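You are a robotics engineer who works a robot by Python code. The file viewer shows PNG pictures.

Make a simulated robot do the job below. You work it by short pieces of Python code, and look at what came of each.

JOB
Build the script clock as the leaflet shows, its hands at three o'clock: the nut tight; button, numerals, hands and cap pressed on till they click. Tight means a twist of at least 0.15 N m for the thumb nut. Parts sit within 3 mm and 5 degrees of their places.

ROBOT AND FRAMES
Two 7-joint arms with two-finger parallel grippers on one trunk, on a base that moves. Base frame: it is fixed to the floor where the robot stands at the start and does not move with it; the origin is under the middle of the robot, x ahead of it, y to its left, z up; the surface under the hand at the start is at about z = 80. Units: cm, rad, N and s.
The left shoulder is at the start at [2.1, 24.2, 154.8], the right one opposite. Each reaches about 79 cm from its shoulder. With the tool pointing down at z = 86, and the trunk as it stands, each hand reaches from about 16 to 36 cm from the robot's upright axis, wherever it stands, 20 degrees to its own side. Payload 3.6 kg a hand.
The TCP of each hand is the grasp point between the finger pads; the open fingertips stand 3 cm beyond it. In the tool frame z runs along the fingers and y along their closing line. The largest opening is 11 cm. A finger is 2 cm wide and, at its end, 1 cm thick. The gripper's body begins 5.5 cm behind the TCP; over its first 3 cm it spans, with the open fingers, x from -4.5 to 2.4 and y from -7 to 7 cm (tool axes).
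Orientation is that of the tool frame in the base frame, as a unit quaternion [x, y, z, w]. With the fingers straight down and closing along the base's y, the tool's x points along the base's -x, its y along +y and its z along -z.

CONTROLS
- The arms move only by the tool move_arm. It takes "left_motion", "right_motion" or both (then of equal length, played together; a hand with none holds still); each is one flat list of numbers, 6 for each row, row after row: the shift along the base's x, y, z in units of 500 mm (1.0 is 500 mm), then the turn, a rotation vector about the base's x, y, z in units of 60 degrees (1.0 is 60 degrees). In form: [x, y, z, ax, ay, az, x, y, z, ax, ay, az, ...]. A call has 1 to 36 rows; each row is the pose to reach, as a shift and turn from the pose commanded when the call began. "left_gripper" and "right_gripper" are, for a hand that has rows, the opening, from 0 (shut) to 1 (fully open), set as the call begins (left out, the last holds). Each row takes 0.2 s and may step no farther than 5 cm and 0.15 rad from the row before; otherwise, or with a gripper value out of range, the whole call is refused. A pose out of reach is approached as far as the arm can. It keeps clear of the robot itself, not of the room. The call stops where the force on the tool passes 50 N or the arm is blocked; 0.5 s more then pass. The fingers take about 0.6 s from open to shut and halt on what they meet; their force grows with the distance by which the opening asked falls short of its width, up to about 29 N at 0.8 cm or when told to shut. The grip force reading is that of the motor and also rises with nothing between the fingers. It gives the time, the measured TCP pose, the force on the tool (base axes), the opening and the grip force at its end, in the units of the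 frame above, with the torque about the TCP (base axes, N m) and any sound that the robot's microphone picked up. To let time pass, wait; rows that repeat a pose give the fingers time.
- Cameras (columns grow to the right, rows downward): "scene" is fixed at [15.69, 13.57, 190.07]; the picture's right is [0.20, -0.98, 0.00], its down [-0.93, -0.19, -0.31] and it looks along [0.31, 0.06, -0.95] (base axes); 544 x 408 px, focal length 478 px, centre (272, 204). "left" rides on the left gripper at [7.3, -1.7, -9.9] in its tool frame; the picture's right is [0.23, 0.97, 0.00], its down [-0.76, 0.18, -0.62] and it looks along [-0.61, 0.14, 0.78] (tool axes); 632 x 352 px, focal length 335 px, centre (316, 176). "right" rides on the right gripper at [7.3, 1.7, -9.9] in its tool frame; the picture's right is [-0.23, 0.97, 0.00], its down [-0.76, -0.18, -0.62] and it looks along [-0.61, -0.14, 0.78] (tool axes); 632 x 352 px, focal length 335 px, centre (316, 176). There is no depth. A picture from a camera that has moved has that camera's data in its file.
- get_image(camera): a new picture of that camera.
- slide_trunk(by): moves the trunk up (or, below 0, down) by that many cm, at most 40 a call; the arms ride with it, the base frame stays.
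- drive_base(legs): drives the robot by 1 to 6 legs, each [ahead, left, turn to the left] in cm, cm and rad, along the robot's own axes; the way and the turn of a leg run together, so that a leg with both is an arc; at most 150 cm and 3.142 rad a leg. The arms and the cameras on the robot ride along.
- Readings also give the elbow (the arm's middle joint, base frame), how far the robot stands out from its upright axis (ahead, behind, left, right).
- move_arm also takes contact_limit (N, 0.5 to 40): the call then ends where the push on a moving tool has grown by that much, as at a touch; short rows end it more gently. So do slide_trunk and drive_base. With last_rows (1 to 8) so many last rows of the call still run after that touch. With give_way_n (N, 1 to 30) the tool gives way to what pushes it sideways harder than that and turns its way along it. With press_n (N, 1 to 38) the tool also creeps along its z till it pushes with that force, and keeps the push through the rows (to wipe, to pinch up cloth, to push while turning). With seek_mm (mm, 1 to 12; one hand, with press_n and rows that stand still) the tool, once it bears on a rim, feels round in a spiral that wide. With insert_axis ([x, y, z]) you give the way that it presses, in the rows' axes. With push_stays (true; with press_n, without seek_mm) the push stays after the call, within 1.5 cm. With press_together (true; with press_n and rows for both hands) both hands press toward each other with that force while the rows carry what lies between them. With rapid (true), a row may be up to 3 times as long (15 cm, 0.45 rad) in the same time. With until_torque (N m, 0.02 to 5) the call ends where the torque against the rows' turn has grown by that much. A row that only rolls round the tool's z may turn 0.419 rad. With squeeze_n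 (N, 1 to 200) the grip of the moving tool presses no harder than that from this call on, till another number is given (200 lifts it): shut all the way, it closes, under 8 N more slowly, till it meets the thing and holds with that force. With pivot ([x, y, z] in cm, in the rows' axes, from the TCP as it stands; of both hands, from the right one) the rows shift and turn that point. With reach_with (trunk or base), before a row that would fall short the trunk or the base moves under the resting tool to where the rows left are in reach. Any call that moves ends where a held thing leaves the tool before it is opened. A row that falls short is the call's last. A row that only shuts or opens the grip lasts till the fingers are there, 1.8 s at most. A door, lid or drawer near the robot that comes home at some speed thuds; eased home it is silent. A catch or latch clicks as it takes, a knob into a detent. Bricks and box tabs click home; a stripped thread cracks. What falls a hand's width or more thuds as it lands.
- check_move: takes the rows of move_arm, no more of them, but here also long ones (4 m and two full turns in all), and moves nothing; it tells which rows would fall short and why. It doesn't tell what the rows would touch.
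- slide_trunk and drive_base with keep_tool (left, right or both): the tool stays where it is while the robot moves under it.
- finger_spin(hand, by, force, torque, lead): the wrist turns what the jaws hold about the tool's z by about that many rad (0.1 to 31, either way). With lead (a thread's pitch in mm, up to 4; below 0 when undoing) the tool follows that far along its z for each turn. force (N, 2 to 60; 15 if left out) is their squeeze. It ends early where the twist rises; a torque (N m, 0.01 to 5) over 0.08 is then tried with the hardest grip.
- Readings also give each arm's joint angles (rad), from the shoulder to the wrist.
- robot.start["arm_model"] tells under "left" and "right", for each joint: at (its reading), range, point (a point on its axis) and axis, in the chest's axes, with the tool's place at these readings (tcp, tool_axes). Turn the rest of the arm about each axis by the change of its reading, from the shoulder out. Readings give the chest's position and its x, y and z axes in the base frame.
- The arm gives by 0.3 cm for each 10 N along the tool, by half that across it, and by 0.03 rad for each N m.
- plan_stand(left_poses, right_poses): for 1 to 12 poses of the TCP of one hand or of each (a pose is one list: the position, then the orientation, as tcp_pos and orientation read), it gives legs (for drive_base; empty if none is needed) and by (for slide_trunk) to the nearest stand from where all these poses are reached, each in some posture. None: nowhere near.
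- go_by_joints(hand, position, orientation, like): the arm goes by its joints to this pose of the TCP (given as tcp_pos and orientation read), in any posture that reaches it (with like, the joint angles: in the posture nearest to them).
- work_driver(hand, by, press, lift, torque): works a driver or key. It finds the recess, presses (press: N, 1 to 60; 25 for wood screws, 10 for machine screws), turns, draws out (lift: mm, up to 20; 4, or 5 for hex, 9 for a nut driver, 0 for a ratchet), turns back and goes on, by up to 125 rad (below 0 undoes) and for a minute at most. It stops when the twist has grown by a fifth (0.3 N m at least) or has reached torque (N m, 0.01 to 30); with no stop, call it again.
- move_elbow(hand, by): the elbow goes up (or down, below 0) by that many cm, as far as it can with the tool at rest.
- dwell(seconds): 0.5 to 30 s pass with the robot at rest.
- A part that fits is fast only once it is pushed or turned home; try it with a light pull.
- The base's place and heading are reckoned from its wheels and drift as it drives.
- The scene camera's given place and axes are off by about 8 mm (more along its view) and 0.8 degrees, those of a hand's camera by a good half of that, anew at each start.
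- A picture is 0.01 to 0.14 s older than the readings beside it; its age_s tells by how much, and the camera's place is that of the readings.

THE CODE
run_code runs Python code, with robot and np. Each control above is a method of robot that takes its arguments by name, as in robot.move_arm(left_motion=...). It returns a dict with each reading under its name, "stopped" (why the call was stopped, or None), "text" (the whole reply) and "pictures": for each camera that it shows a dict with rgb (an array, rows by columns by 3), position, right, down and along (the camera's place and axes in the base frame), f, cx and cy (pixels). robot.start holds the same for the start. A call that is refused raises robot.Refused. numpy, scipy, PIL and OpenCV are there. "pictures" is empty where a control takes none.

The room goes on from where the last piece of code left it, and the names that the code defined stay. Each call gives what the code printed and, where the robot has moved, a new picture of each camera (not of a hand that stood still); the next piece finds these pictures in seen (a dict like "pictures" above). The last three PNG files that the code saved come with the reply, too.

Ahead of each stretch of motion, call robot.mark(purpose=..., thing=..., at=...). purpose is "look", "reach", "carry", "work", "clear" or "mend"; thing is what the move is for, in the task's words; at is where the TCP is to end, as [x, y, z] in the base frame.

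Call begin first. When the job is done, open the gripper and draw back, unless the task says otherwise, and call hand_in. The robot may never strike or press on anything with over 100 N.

Request:
begin()

```text
The code runs in /workdir/runs/start0.
time_s: 0.0
left_tcp_pos: [39.34, 12.15, 108.83]
left_orientation: [0.0, 1.0, 0.0, 0.001]
left_contact_force: [-0.8, 0.6, -0.4]
left_moment: [0.0, -0.01, -0.03]
left_grip_width: 11.01
left_gripper_force: 0.0
left_joint angles: [0.223, -0.099, -0.274, 1.52, 0.74, -2.196, 1.056]
left_elbow: [11.74, 20.55, 125.22]
right_tcp_pos: [37.45, -17.24, 111.84]
right_orientation: [0.0, 1.0, 0.0, 0.001]
right_contact_force: [0.6, 0.4, 0.2]
right_moment: [0.0, 0.01, 0.01]
right_grip_width: 11.02
right_gripper_force: 0.0
right_joint angles: [0.993, 0.665, -1.588, 1.742, -2.55, 1.538, -2.435]
right_elbow: [24.42, -41.01, 140.28]
trunk travel left (down, up): [-66.1, 10.2]
robot x, y, heading: [-0.14, -0.02, -0.002]
stands out: [45.1, 27.8, 30.0, 47.5]
chest position: [0.16, -0.04, 154.65]
chest axes: [[1.0, 0.0, -0.0028], [0.0, 1.0, 0.0001], [0.0028, -0.0001, 1.0]]
at 0 s; pictures: scene, right, left
```

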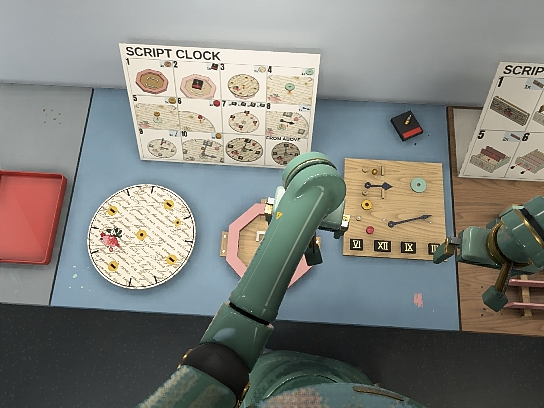

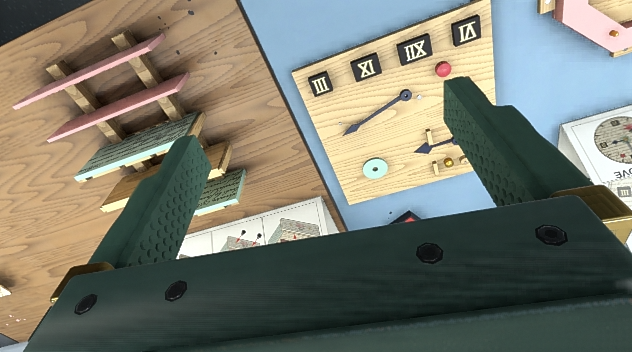

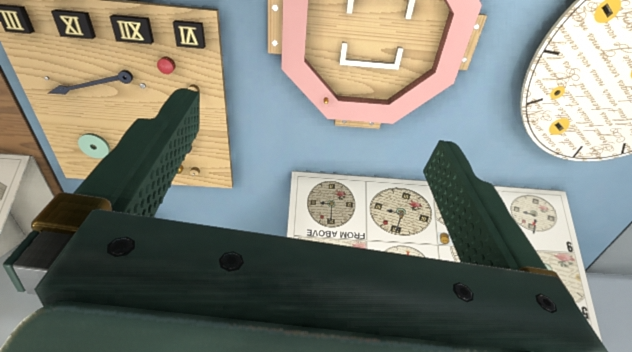

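```python
from PIL import Image
import cv2, os
print(robot.start.keys())
P=robot.start['pictures']
for k,v in P.items():
    print(k,{a:(b if a!='rgb' else b.shape) for a,b in v.items()})
def crop(pic,box,s,name):
    im=Image.fromarray(pic['rgb']).crop(box)
    im=im.resize((int(im.width*s),int(im.height*s)),Image.LANCZOS); im.save(name)
crop(P['scene'],(110,35,330,180),6,'a.png')
crop(P['scene'],(330,100,470,270),6,'b.png')
crop(P['scene'],(80,170,340,300),5,'c.png')
print(robot.start['arm_model'])
```

```text
dict_keys(['stopped', 'text', 'time_s', 'left_tcp_pos', 'left_orientation', 'left_contact_force', 'left_moment', 'left_grip_width', 'left_gripper_force', 'left_joint angles', 'left_elbow', 'right_tcp_pos', 'right_orientation', 'right_contact_force', 'right_moment', 'right_grip_width', 'right_gripper_force', 'right_joint angles', 'right_elbow', 'trunk travel left (down, up)', 'robot x, y, heading', 'stands out', 'chest position', 'chest axes', 'pictures', 'arm_model'])
scene {'position': array([ 15.69,  13.57, 190.07]), 'right': array([ 0.2045, -0.9789,  0.    ]), 'down': array([-0.9299, -0.1943, -0.3122]), 'along': array([ 0.3056,  0.0639, -0.95  ]), 'f': 477.5, 'cx': 272.0, 'cy': 204.0, 'age_s': 0.103, 'rgb': (408, 544, 3)}
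right {'position': array([ 30.16, -15.32, 121.84]), 'right': array([ 0.2275,  0.9738, -0.    ]), 'down': array([ 0.7613, -0.1779,  0.6235]), 'along': array([ 0.6072, -0.1419, -0.7818]), 'f': 335.3, 'cx': 316.0, 'cy': 176.0, 'age_s': 0.087, 'rgb': (352, 632, 3)}
left {'position': array([ 32.15,  10.49, 118.53]), 'right': array([-2.268e-01,  9.740e-01,  3.000e-04]), 'down': array([0.7622, 0.1773, 0.6227]), 'along': array([ 0.6064,  0.1415, -0.7825]), 'f': 335.3, 'cx': 316.0, 'cy': 176.0, 'age_s': 0.099, 'rgb': (352, 632, 3)}
{'left': {'at': [0.2241, -0.10001, -0.27349, 1.52018, 0.73915, -2.19597, 1.05627], 'range': [[-1.15192, 2.96706], [-0.40143, 2.56563], [-2.56563, 2.56563], [0.03491, 2.51327], [-2.86234, 2.86234], [-2.86234, 2.86234], [-3.00197, 3.00197]], 'point': [[1.95, 17.38, 0.02], [1.95, 24.18, 0.02], [4.02, 23.25, -9.06], [11.58, 20.28, -29.54], [20.77, 17.51, -30.64], [39.23, 12.15, -26.89], [39.25, 12.15, -32.39]], 'axis': [[0.0, -1.0, 0.0001], [0.9749, 0.0, 0.2226], [-0.2215, 0.1, 0.97], [-0.2847, -0.958, 0.0337], [-0.9427, 0.2734, -0.1913], [-0.7552, -0.426, 0.4981], [-0.0028, 0.0001, 1.0]], 'slides': [False, False, False, False, False, False, False], 'tcp': [39.28, 12.15, -45.89], 'tool_axes': [[-1.0, 0.0001, -0.0028], [0.0001, 1.0, -0.0001], [0.0028, -0.0001, -1.0]]}, 'right': {'at': [0.99344, 0.6648, -1.58895, 1.74201, -2.55062, 1.53833, -2.43508], 'range': [[-1.15192, 2.96706], [-0.40143, 2.56563], [-2.56563, 2.56563], [0.03491, 2.51327], [-2.86234, 2.86234], [-2.86234, 2.86234], [-3.00197, 3.00197]], 'point': [[1.95, -17.36, 0.03], [1.95, -24.16, 0.03], [8.12, -29.93, -3.99], [24.01, -41.11, -14.39], [29.72, -34.38, -18.32], [37.31, -17.13, -23.68], [37.32, -17.13, -29.18]], 'axis': [[0.0, -1.0, 0.0001], [-0.5455, -0.0001, -0.8381], [0.6596, -0.6169, -0.4293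], [0.5548, 0.0144, 0.8318], [0.3872, 0.8805, -0.2735], [-0.5606, 0.6587, -0.5019], [0.0029, -0.0001, -1.0]], 'slides': [False, False, False, False, False, False, False], 'tcp': [37.36, -17.14, -42.68], 'tool_axes': [[-1.0, 0.0002, -0.0029], [0.0002, 1.0, -0.0001], [0.0029, -0.0001, -1.0]]}}
at 0 s; pictures: a.png, b.png, c.png
```

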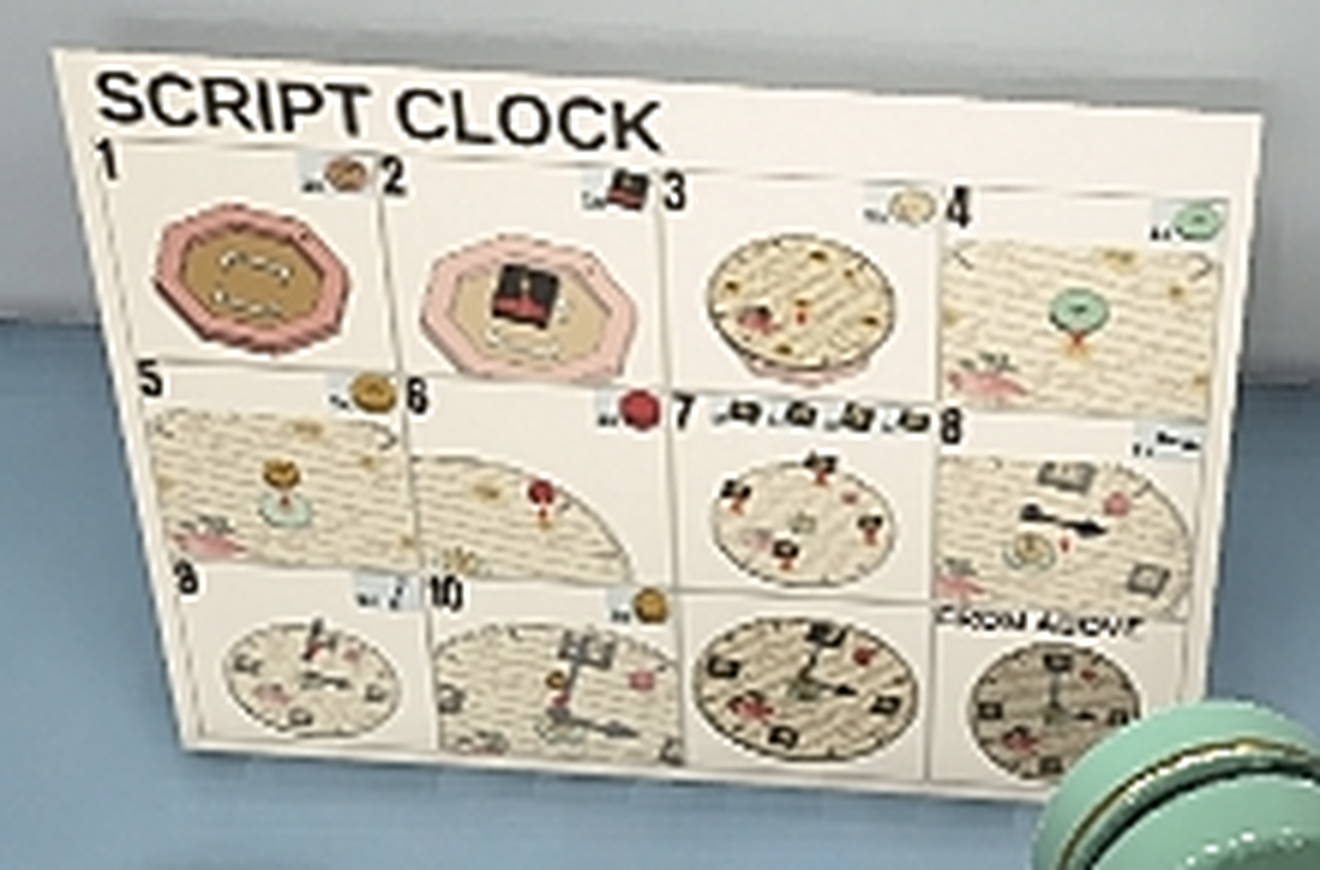

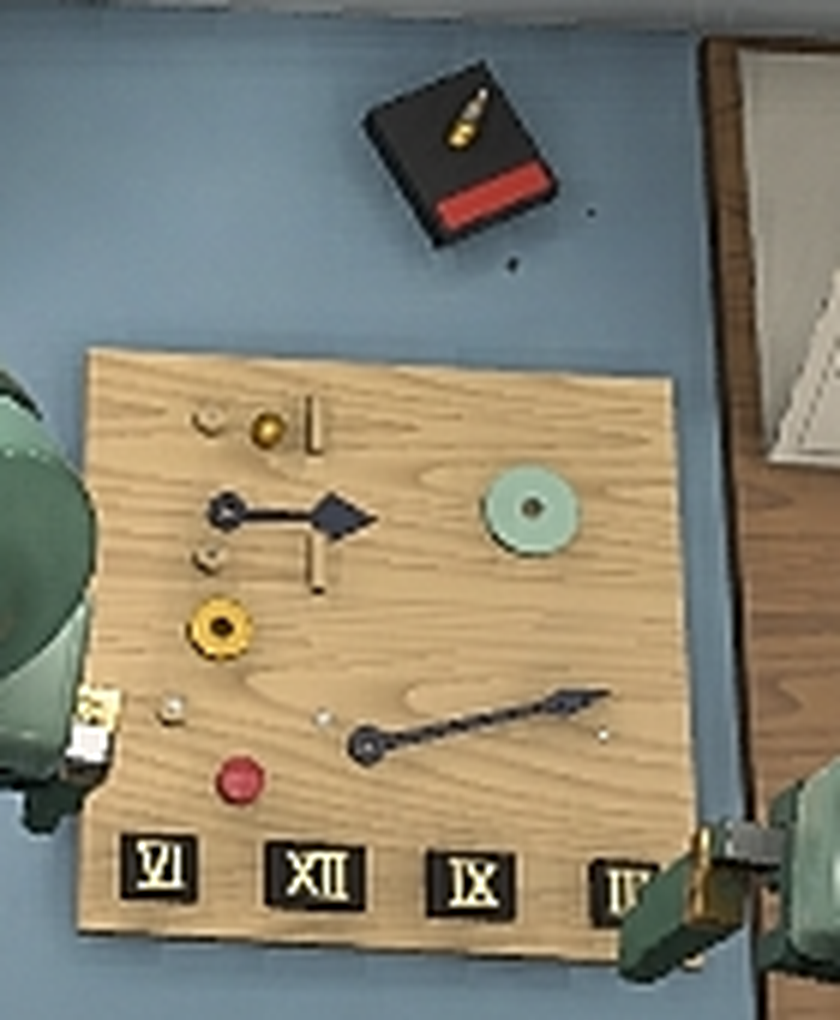

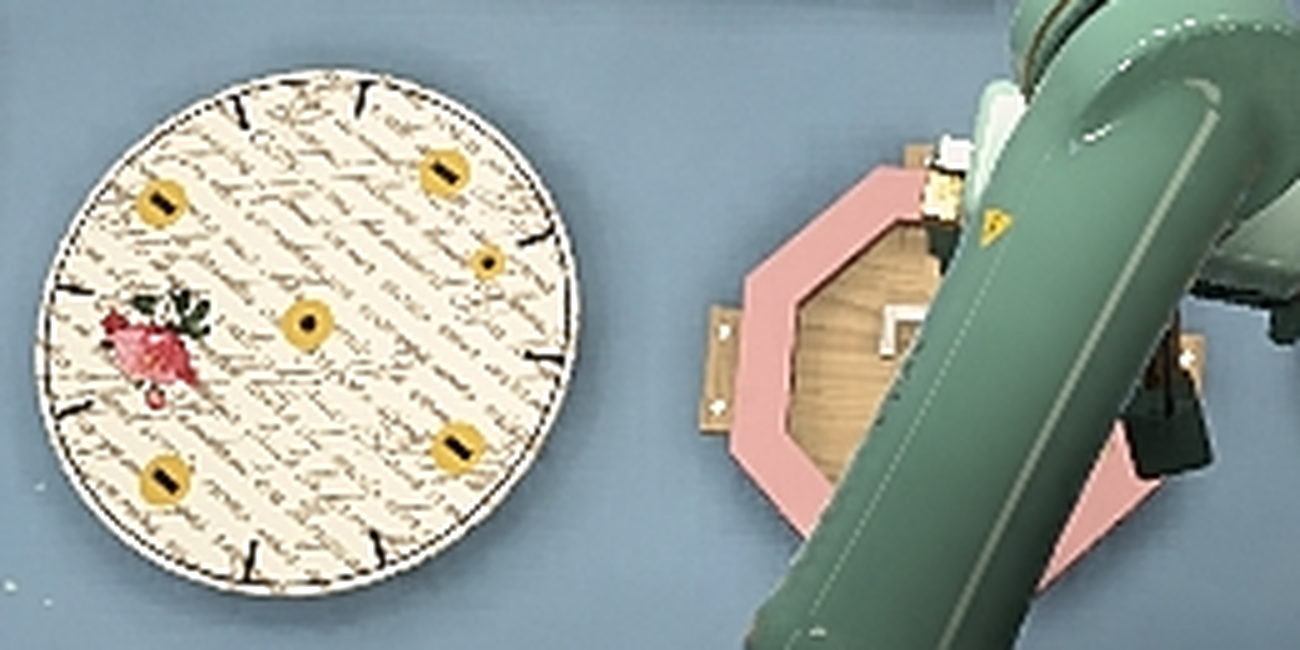

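```python
def crop(pic,box,s,name,rot=0):
    im=Image.fromarray(pic['rgb']).crop(box)
    im=im.resize((int(im.width*s),int(im.height*s)),Image.BICUBIC)
    if rot: im=im.rotate(rot,expand=True)
    im.save(name)
crop(P['left'],(280,160,600,290),4.5,'a.png',180)
crop(P['left'],(0,0,500,200),3,'b.png',180)
crop(P['right'],(280,0,632,240),4,'c.png',180)
```

```text
at 0 s; pictures: a.png, b.png, c.png
```

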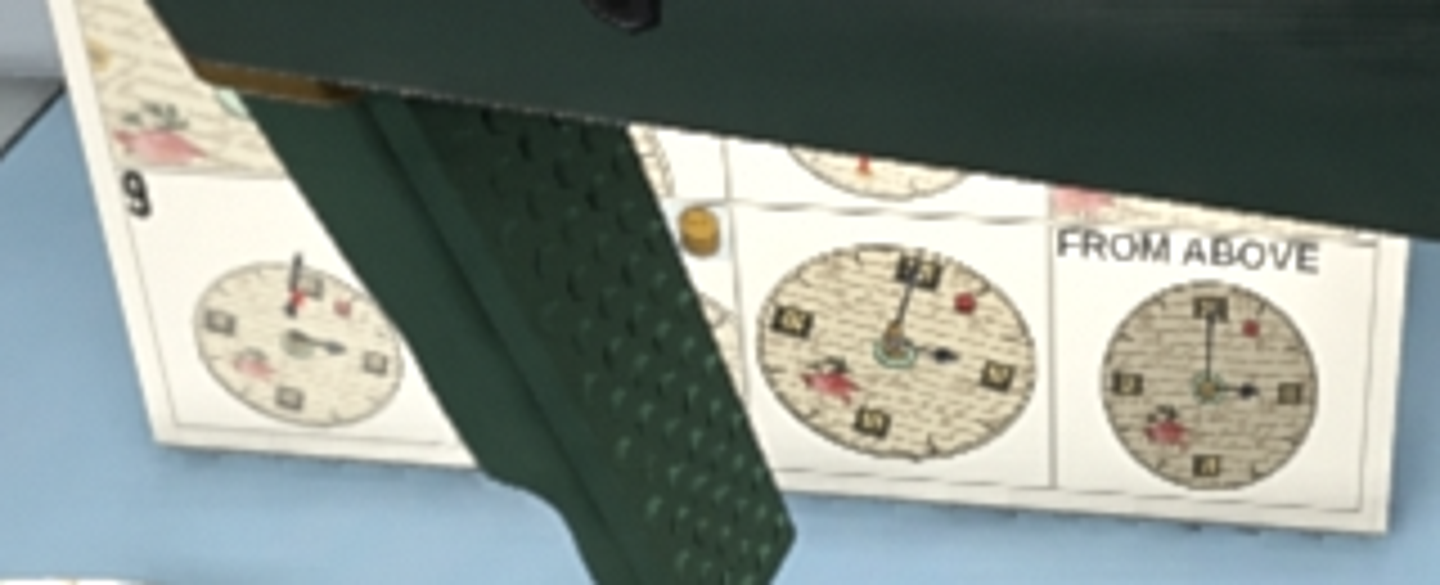

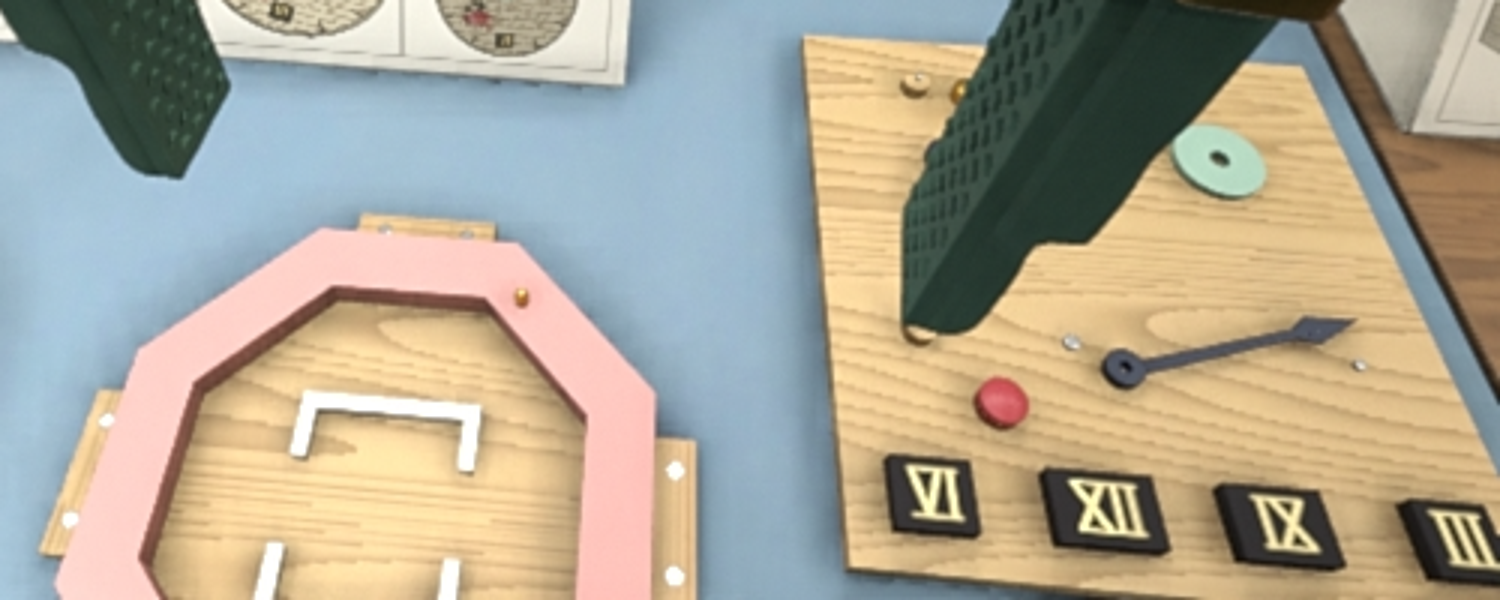

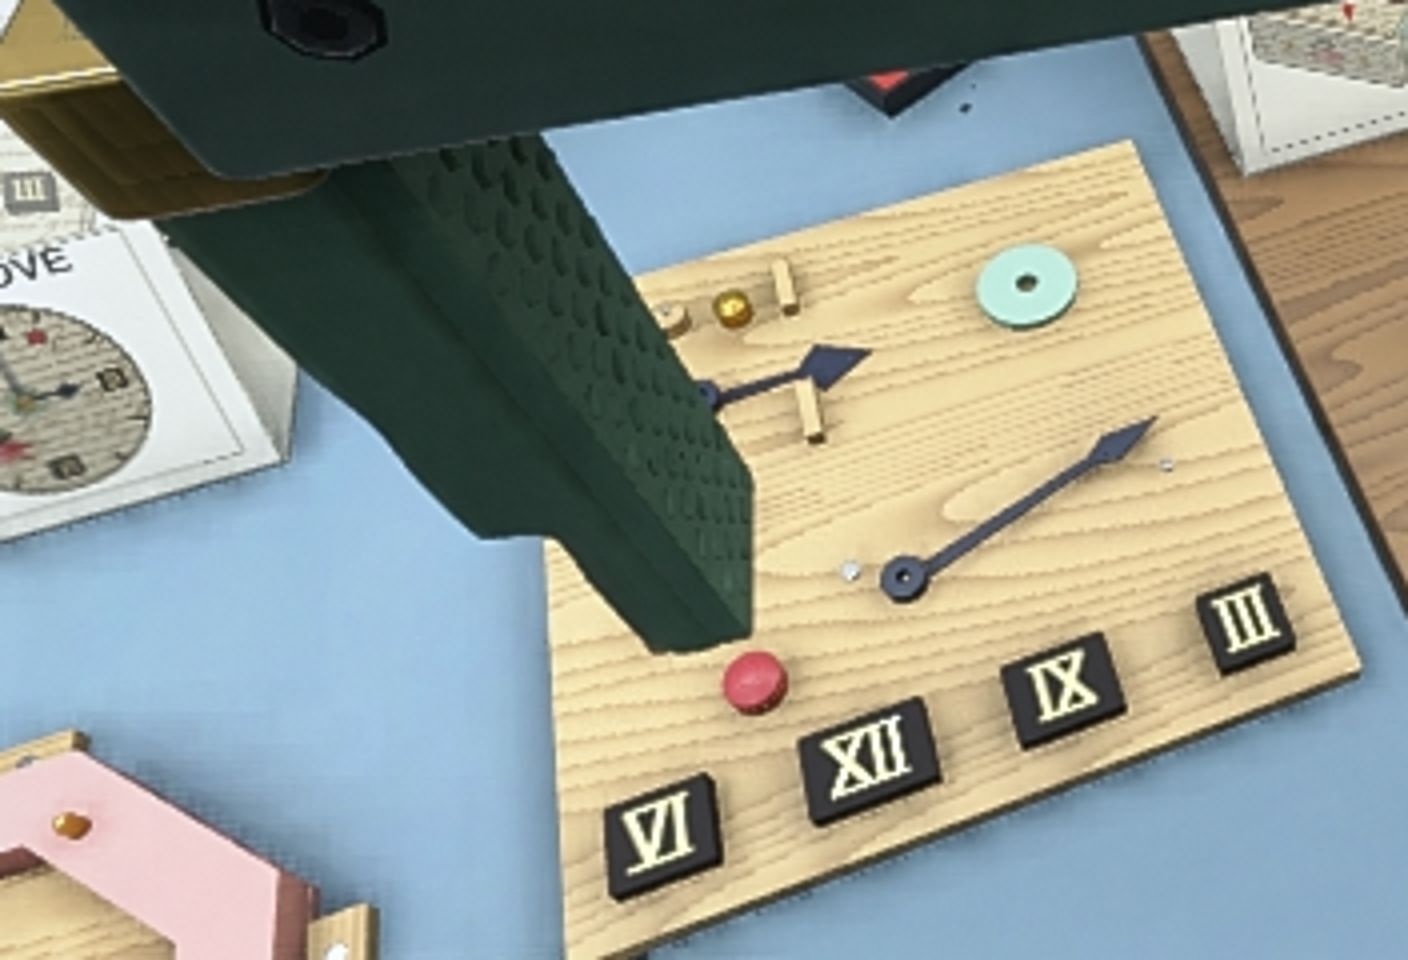

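```python
from scipy.spatial.transform import Rotation as R
from PIL import ImageDraw
def ray(p,u,v):
    d=np.array(p['along'])+np.array(p['right'])*(u-p['cx'])/p['f']+np.array(p['down'])*(v-p['cy'])/p['f']
    return np.array(p['position'],float),d/np.linalg.norm(d)
def onz(p,u,v,z):
    o,d=ray(p,u,v); return o+d*(z-o[2])/d[2]
def proj(p,X):
    X=np.array(X,float)-np.array(p['position'])
    a=X@np.array(p['along'])
    return np.stack([p['cx']+p['f']*(X@np.array(p['right']))/a,p['cy']+p['f']*(X@np.array(p['down']))/a],-1)
def tri(obs):
    A=np.zeros((3,3));b=np.zeros(3)
    for p,u,v in obs:
        o,d=ray(p,u,v);M=np.eye(3)-np.outer(d,d);A+=M;b+=M@o
    X=np.linalg.solve(A,b)
    return X,[np.round(proj(p,X)-[u,v],1) for p,u,v in obs]
def top(p,z,x0,x1,y0,y1,s,name=None,grid=5):
    # picture: up=+x, left=+y
    H=int((x1-x0)*s);W=int((y1-y0)*s)
    xs=x1-(np.arange(H)+.5)/s; ys=y1-(np.arange(W)+.5)/s
    X=np.stack([xs[:,None]+0*ys[None],ys[None]+0*xs[:,None],np.full((H,W),z)],-1)
    uv=proj(p,X).astype(np.float32)
    im=cv2.remap(p['rgb'],uv[...,0]-0.5,uv[...,1]-0.5,cv2.INTER_CUBIC)
    if name is None: return im
    I=Image.fromarray(im);D=ImageDraw.Draw(I,'RGBA')
    if grid:
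        for x in np.arange(np.ceil(x0/grid)*grid,x1,grid):
            D.line([(0,(x1-x)*s),(W,(x1-x)*s)],fill=(255,0,255,70));D.text((2,(x1-x)*s),f'{x:g}',fill=(255,0,0,255))
        for y in np.arange(np.ceil(y0/grid)*grid,y1,grid):
            D.line([((y1-y)*s,0),((y1-y)*s,H)],fill=(255,0,255,70));D.text(((y1-y)*s+2,2),f'{y:g}',fill=(255,0,0,255))
    I.save(name)
top(P['scene'],80,20,80,-30,65,14,'a.png')
top(P['left'],80,20,70,-25,50,16,'b.png')
top(P['right'],80,20,70,-45,30,16,'c.png')
```

```text
at 0 s; pictures: a.png, b.png, c.png
```

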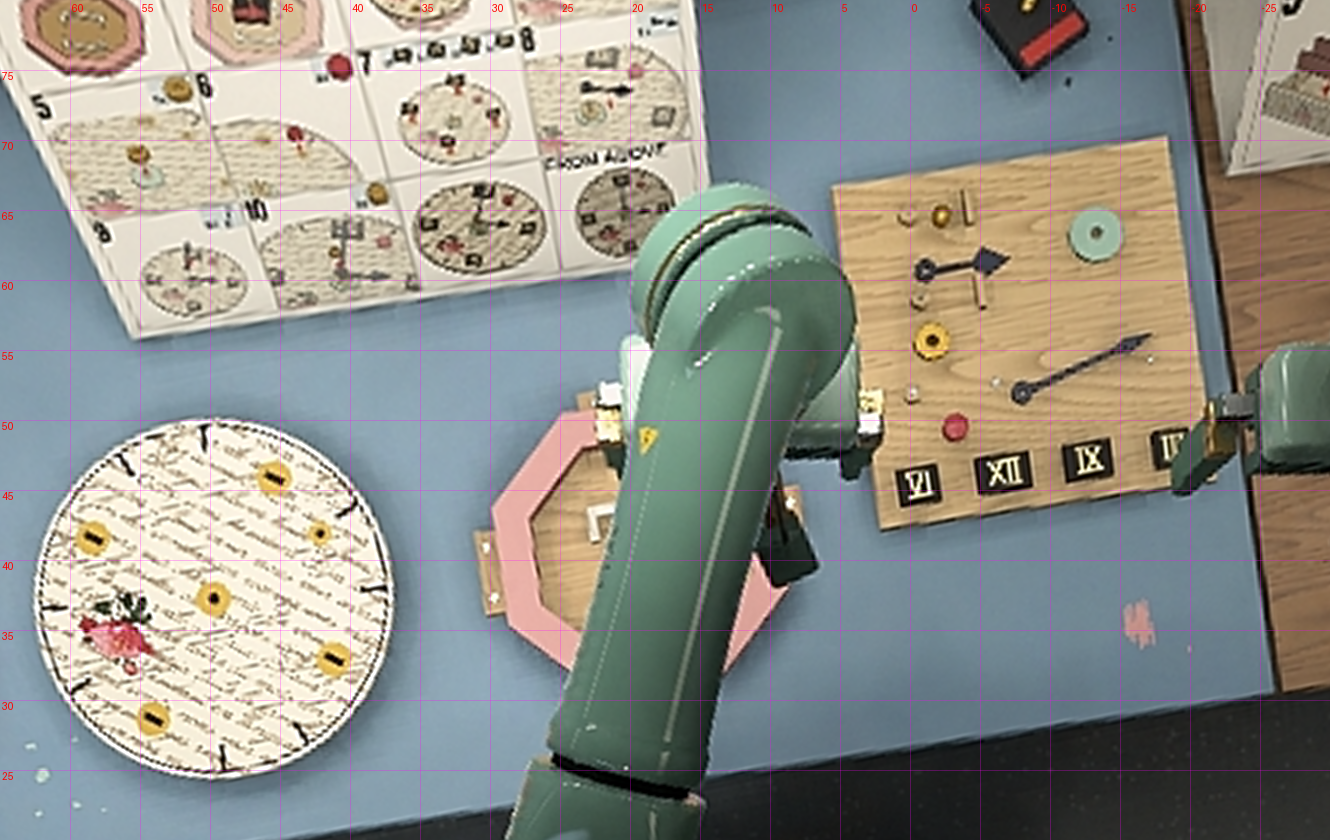

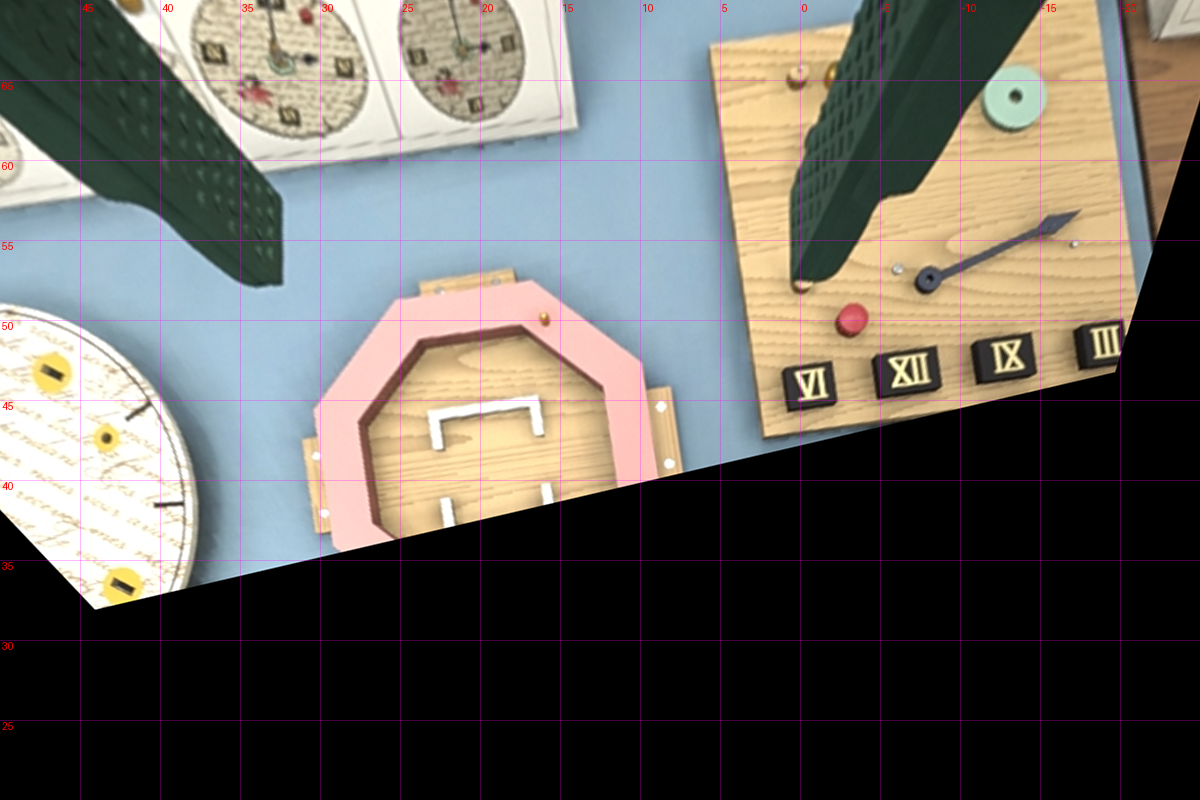

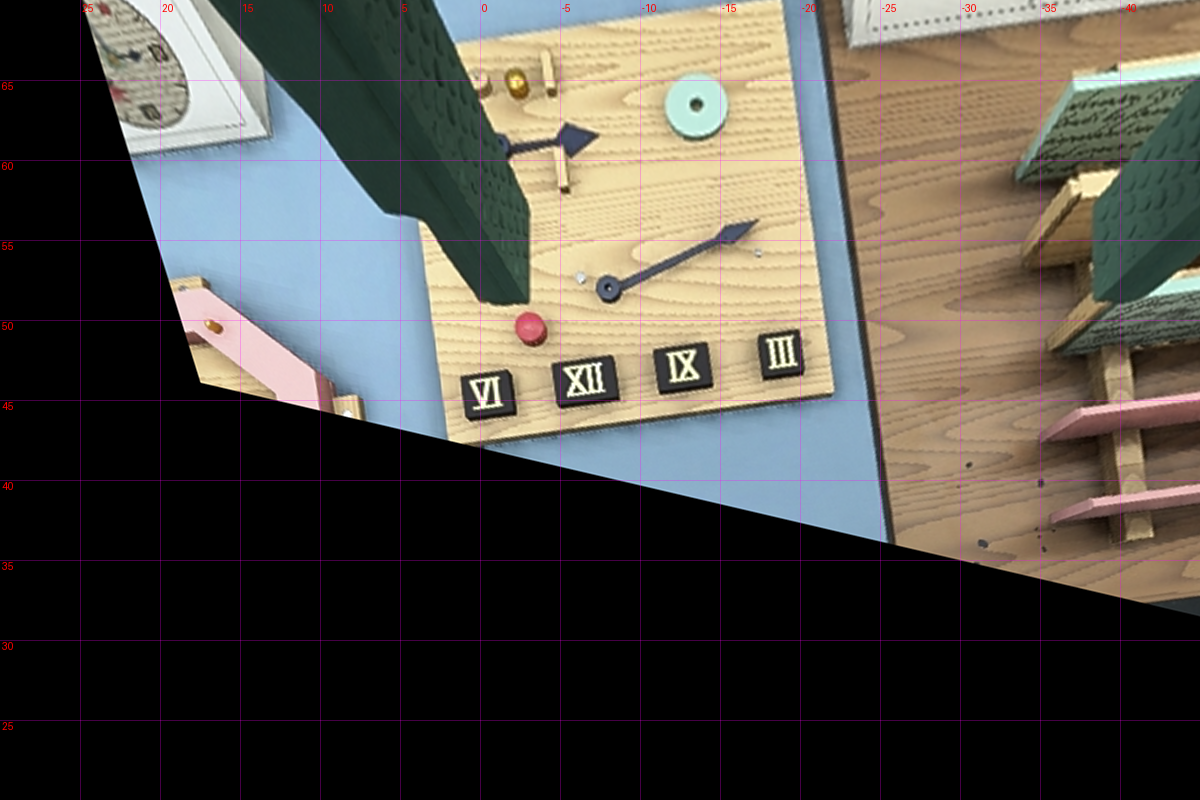

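```python
def Q(yaw_deg,tilt=0):
    return (R.from_euler('z',yaw_deg,degrees=True)*R.from_euler('y',-tilt,degrees=True)*R.from_quat([0,1,0,0])).as_quat()
def pose(x,y,z,yaw=0,tilt=0): return [x,y,z]+list(Q(yaw,tilt))
tests={
 'R mov':dict(right_poses=[pose(76,-8,84,38)]),
 'R mov+case':dict(right_poses=[pose(76,-8,84,38),pose(41.5,19.3,84,8)]),
 'R board+case':dict(right_poses=[pose(63,-13,84,8),pose(64,-2,84,8),pose(48,-19,84,8),pose(41.5,19.3,87,8),pose(51,20.6,87,8),pose(40,29,87,8),pose(32,18,87,8)]),
 'L board+case':dict(left_poses=[pose(63,-13,84,8),pose(64,-2,84,8),pose(48,-19,84,8),pose(41.5,19.3,87,8),pose(51,20.6,87,8),pose(40,29,87,8),pose(32,18,87,8)]),
 'L mov+case':dict(left_poses=[pose(76,-8,84,38),pose(41.5,19.3,84,8)]),
}
for k,v in tests.items():
    try:
        r=robot.plan_stand(**v); print(k,r['text'])
    except Exception as e: print(k,'ERR',e)
print([m for m in dir(robot) if not m.startswith('_')])
crop(P['scene'],(380,100,435,150),20,'a.png')
crop(P['left'],(500,0,632,180),6,'b.png',180)
crop(P['scene'],(175,60,230,105),22,'c.png')
```

```text
R mov legs: [[15.0, 7.5, 0.0], [0.0, 0.0, 0.262]]
by: -40.0
R mov+case legs: [[15.0, 7.5, 0.0], [0.0, 0.0, 0.262]]
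by: -40.0
R board+case legs: [[0.0, 7.5, 0.0], [0.0, 0.0, 0.262]]
by: -50.0
L board+case legs: [[15.0, -22.5, 0.0]]
by: -30.0
L mov+case legs: [[22.5, -30.0, 0.0]]
by: -40.0
['Refused', 'start']
at 0 s; pictures: scene, a.png, b.png, c.png
```

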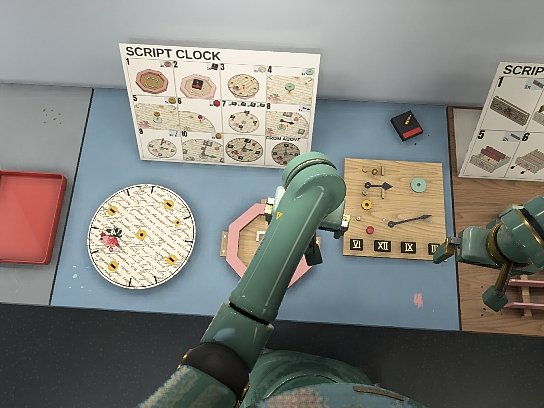

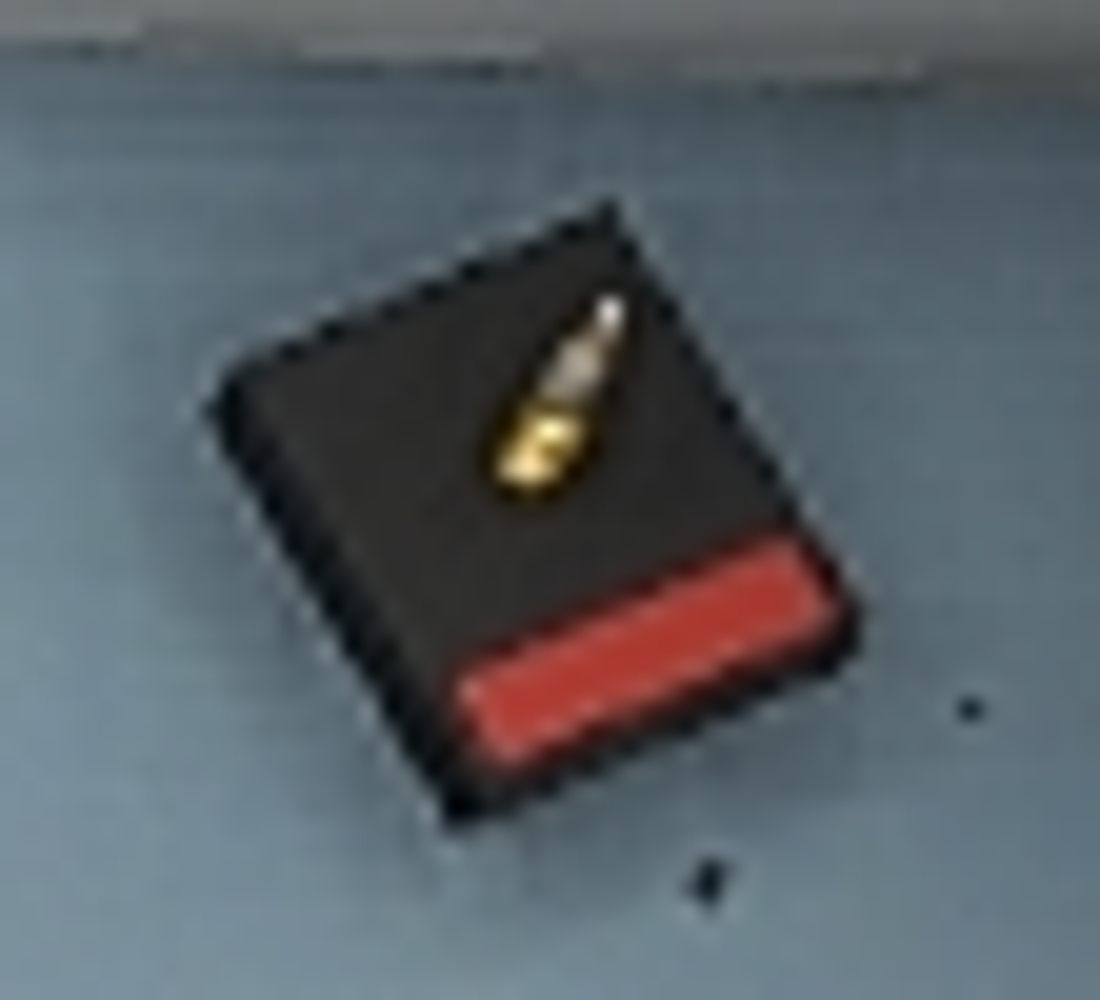

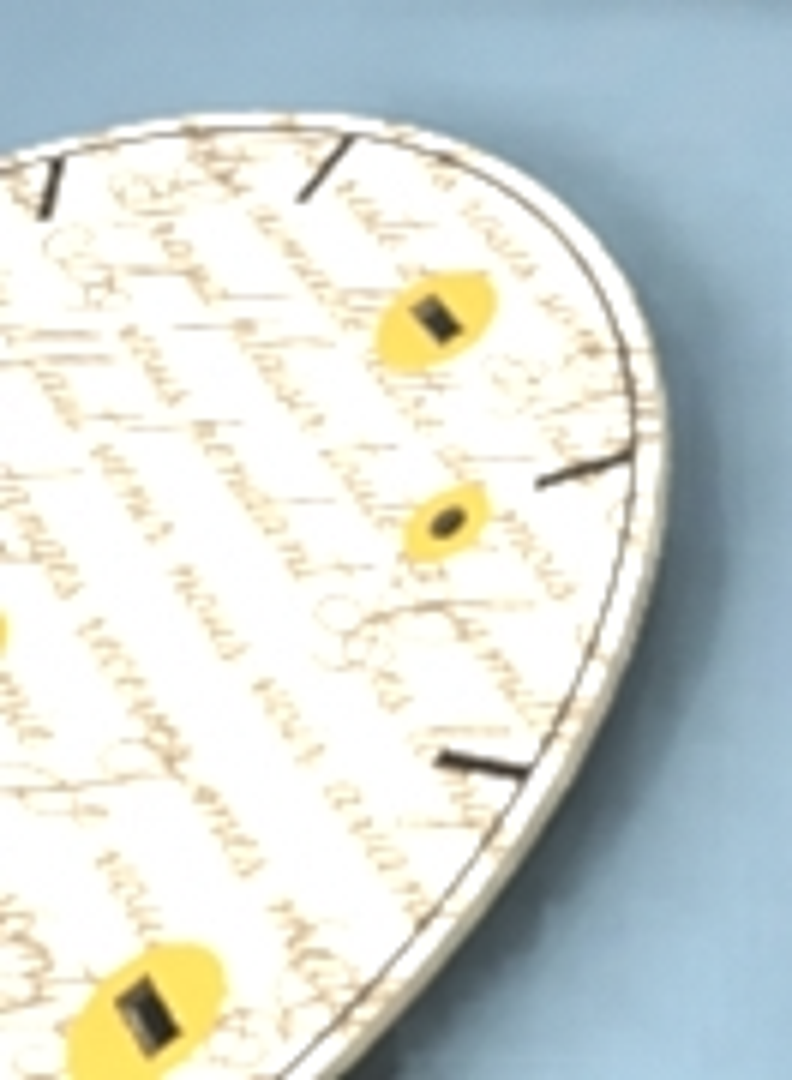

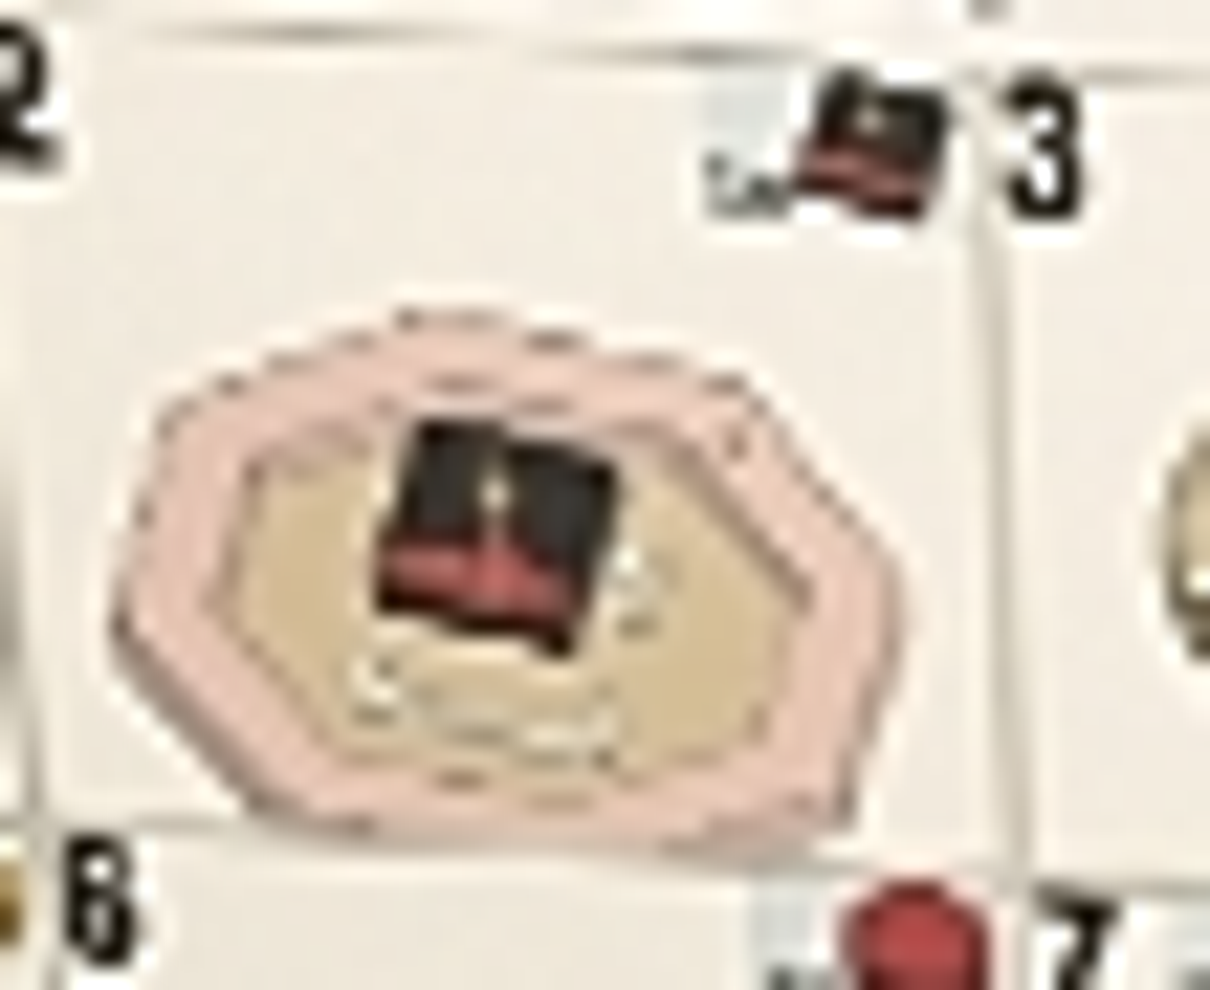

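```python
import time
for x in (55,60,65,70,76,82,88):
    r=robot.plan_stand(right_poses=[pose(x,-8,84,36)]); print(x,r.get('legs'),r.get('by'))
for t in (20,30,40):
    r=robot.plan_stand(right_poses=[pose(76,-8,84,36,t),pose(41.5,19.3,84,8,t)]); print('tilt',t,r.get('legs'),r.get('by'))
print(R.from_quat(Q(0,30)).as_matrix().round(2))
def avg(cam,n=6):
    ps=[robot.get_image(camera=cam) for i in range(n)]
    ps=[p['pictures'][cam] for p in ps]
    p=dict(ps[-1]); p['rgb']=np.clip(np.mean([q['rgb'].astype(float) for q in ps],0)+.5,0,255).astype(np.uint8)
    p['sd']=np.std([q['rgb'].astype(float) for q in ps],0).mean()
    return p
S0=avg('scene');L0=avg('left');R0=avg('right');print(S0['sd'],L0['sd'],R0['sd'])
im=(255*(S0['rgb'][290:,100:460]/255.)**0.6).astype(np.uint8)
Image.fromarray(im).resize((1440,472),Image.BICUBIC).save('a.png')
crop(S0,(110,35,330,180),6,'b.png')
```

```text
55 [] -50.0
60 [[7.5, 0.0, 0.0]] -40.0
65 [[15.0, 0.0, 0.0]] -40.0
70 [[15.0, 7.5, 0.0]] -40.0
76 [[15.0, 7.5, 0.0], [0.0, 0.0, 0.262]] -40.0
82 [[15.0, 7.5, 0.0], [0.0, 0.0, 0.524]] -40.0
88 [[15.0, 0.0, 0.0], [0.0, 0.0, 1.047]] -40.0
tilt 20 [[0.0, 0.0, 0.524]] -50.0
tilt 30 [[0.0, 0.0, 0.524]] -50.0
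tilt 40 [[0.0, 0.0, 0.262]] -50.0
[[-0.87  0.    0.5 ]
 [ 0.    1.    0.  ]
 [-0.5   0.   -0.87]]
0.6573375919230018 4.789134241506517 3.8049717487694363
at 0 s; pictures: scene, a.png, b.png
```

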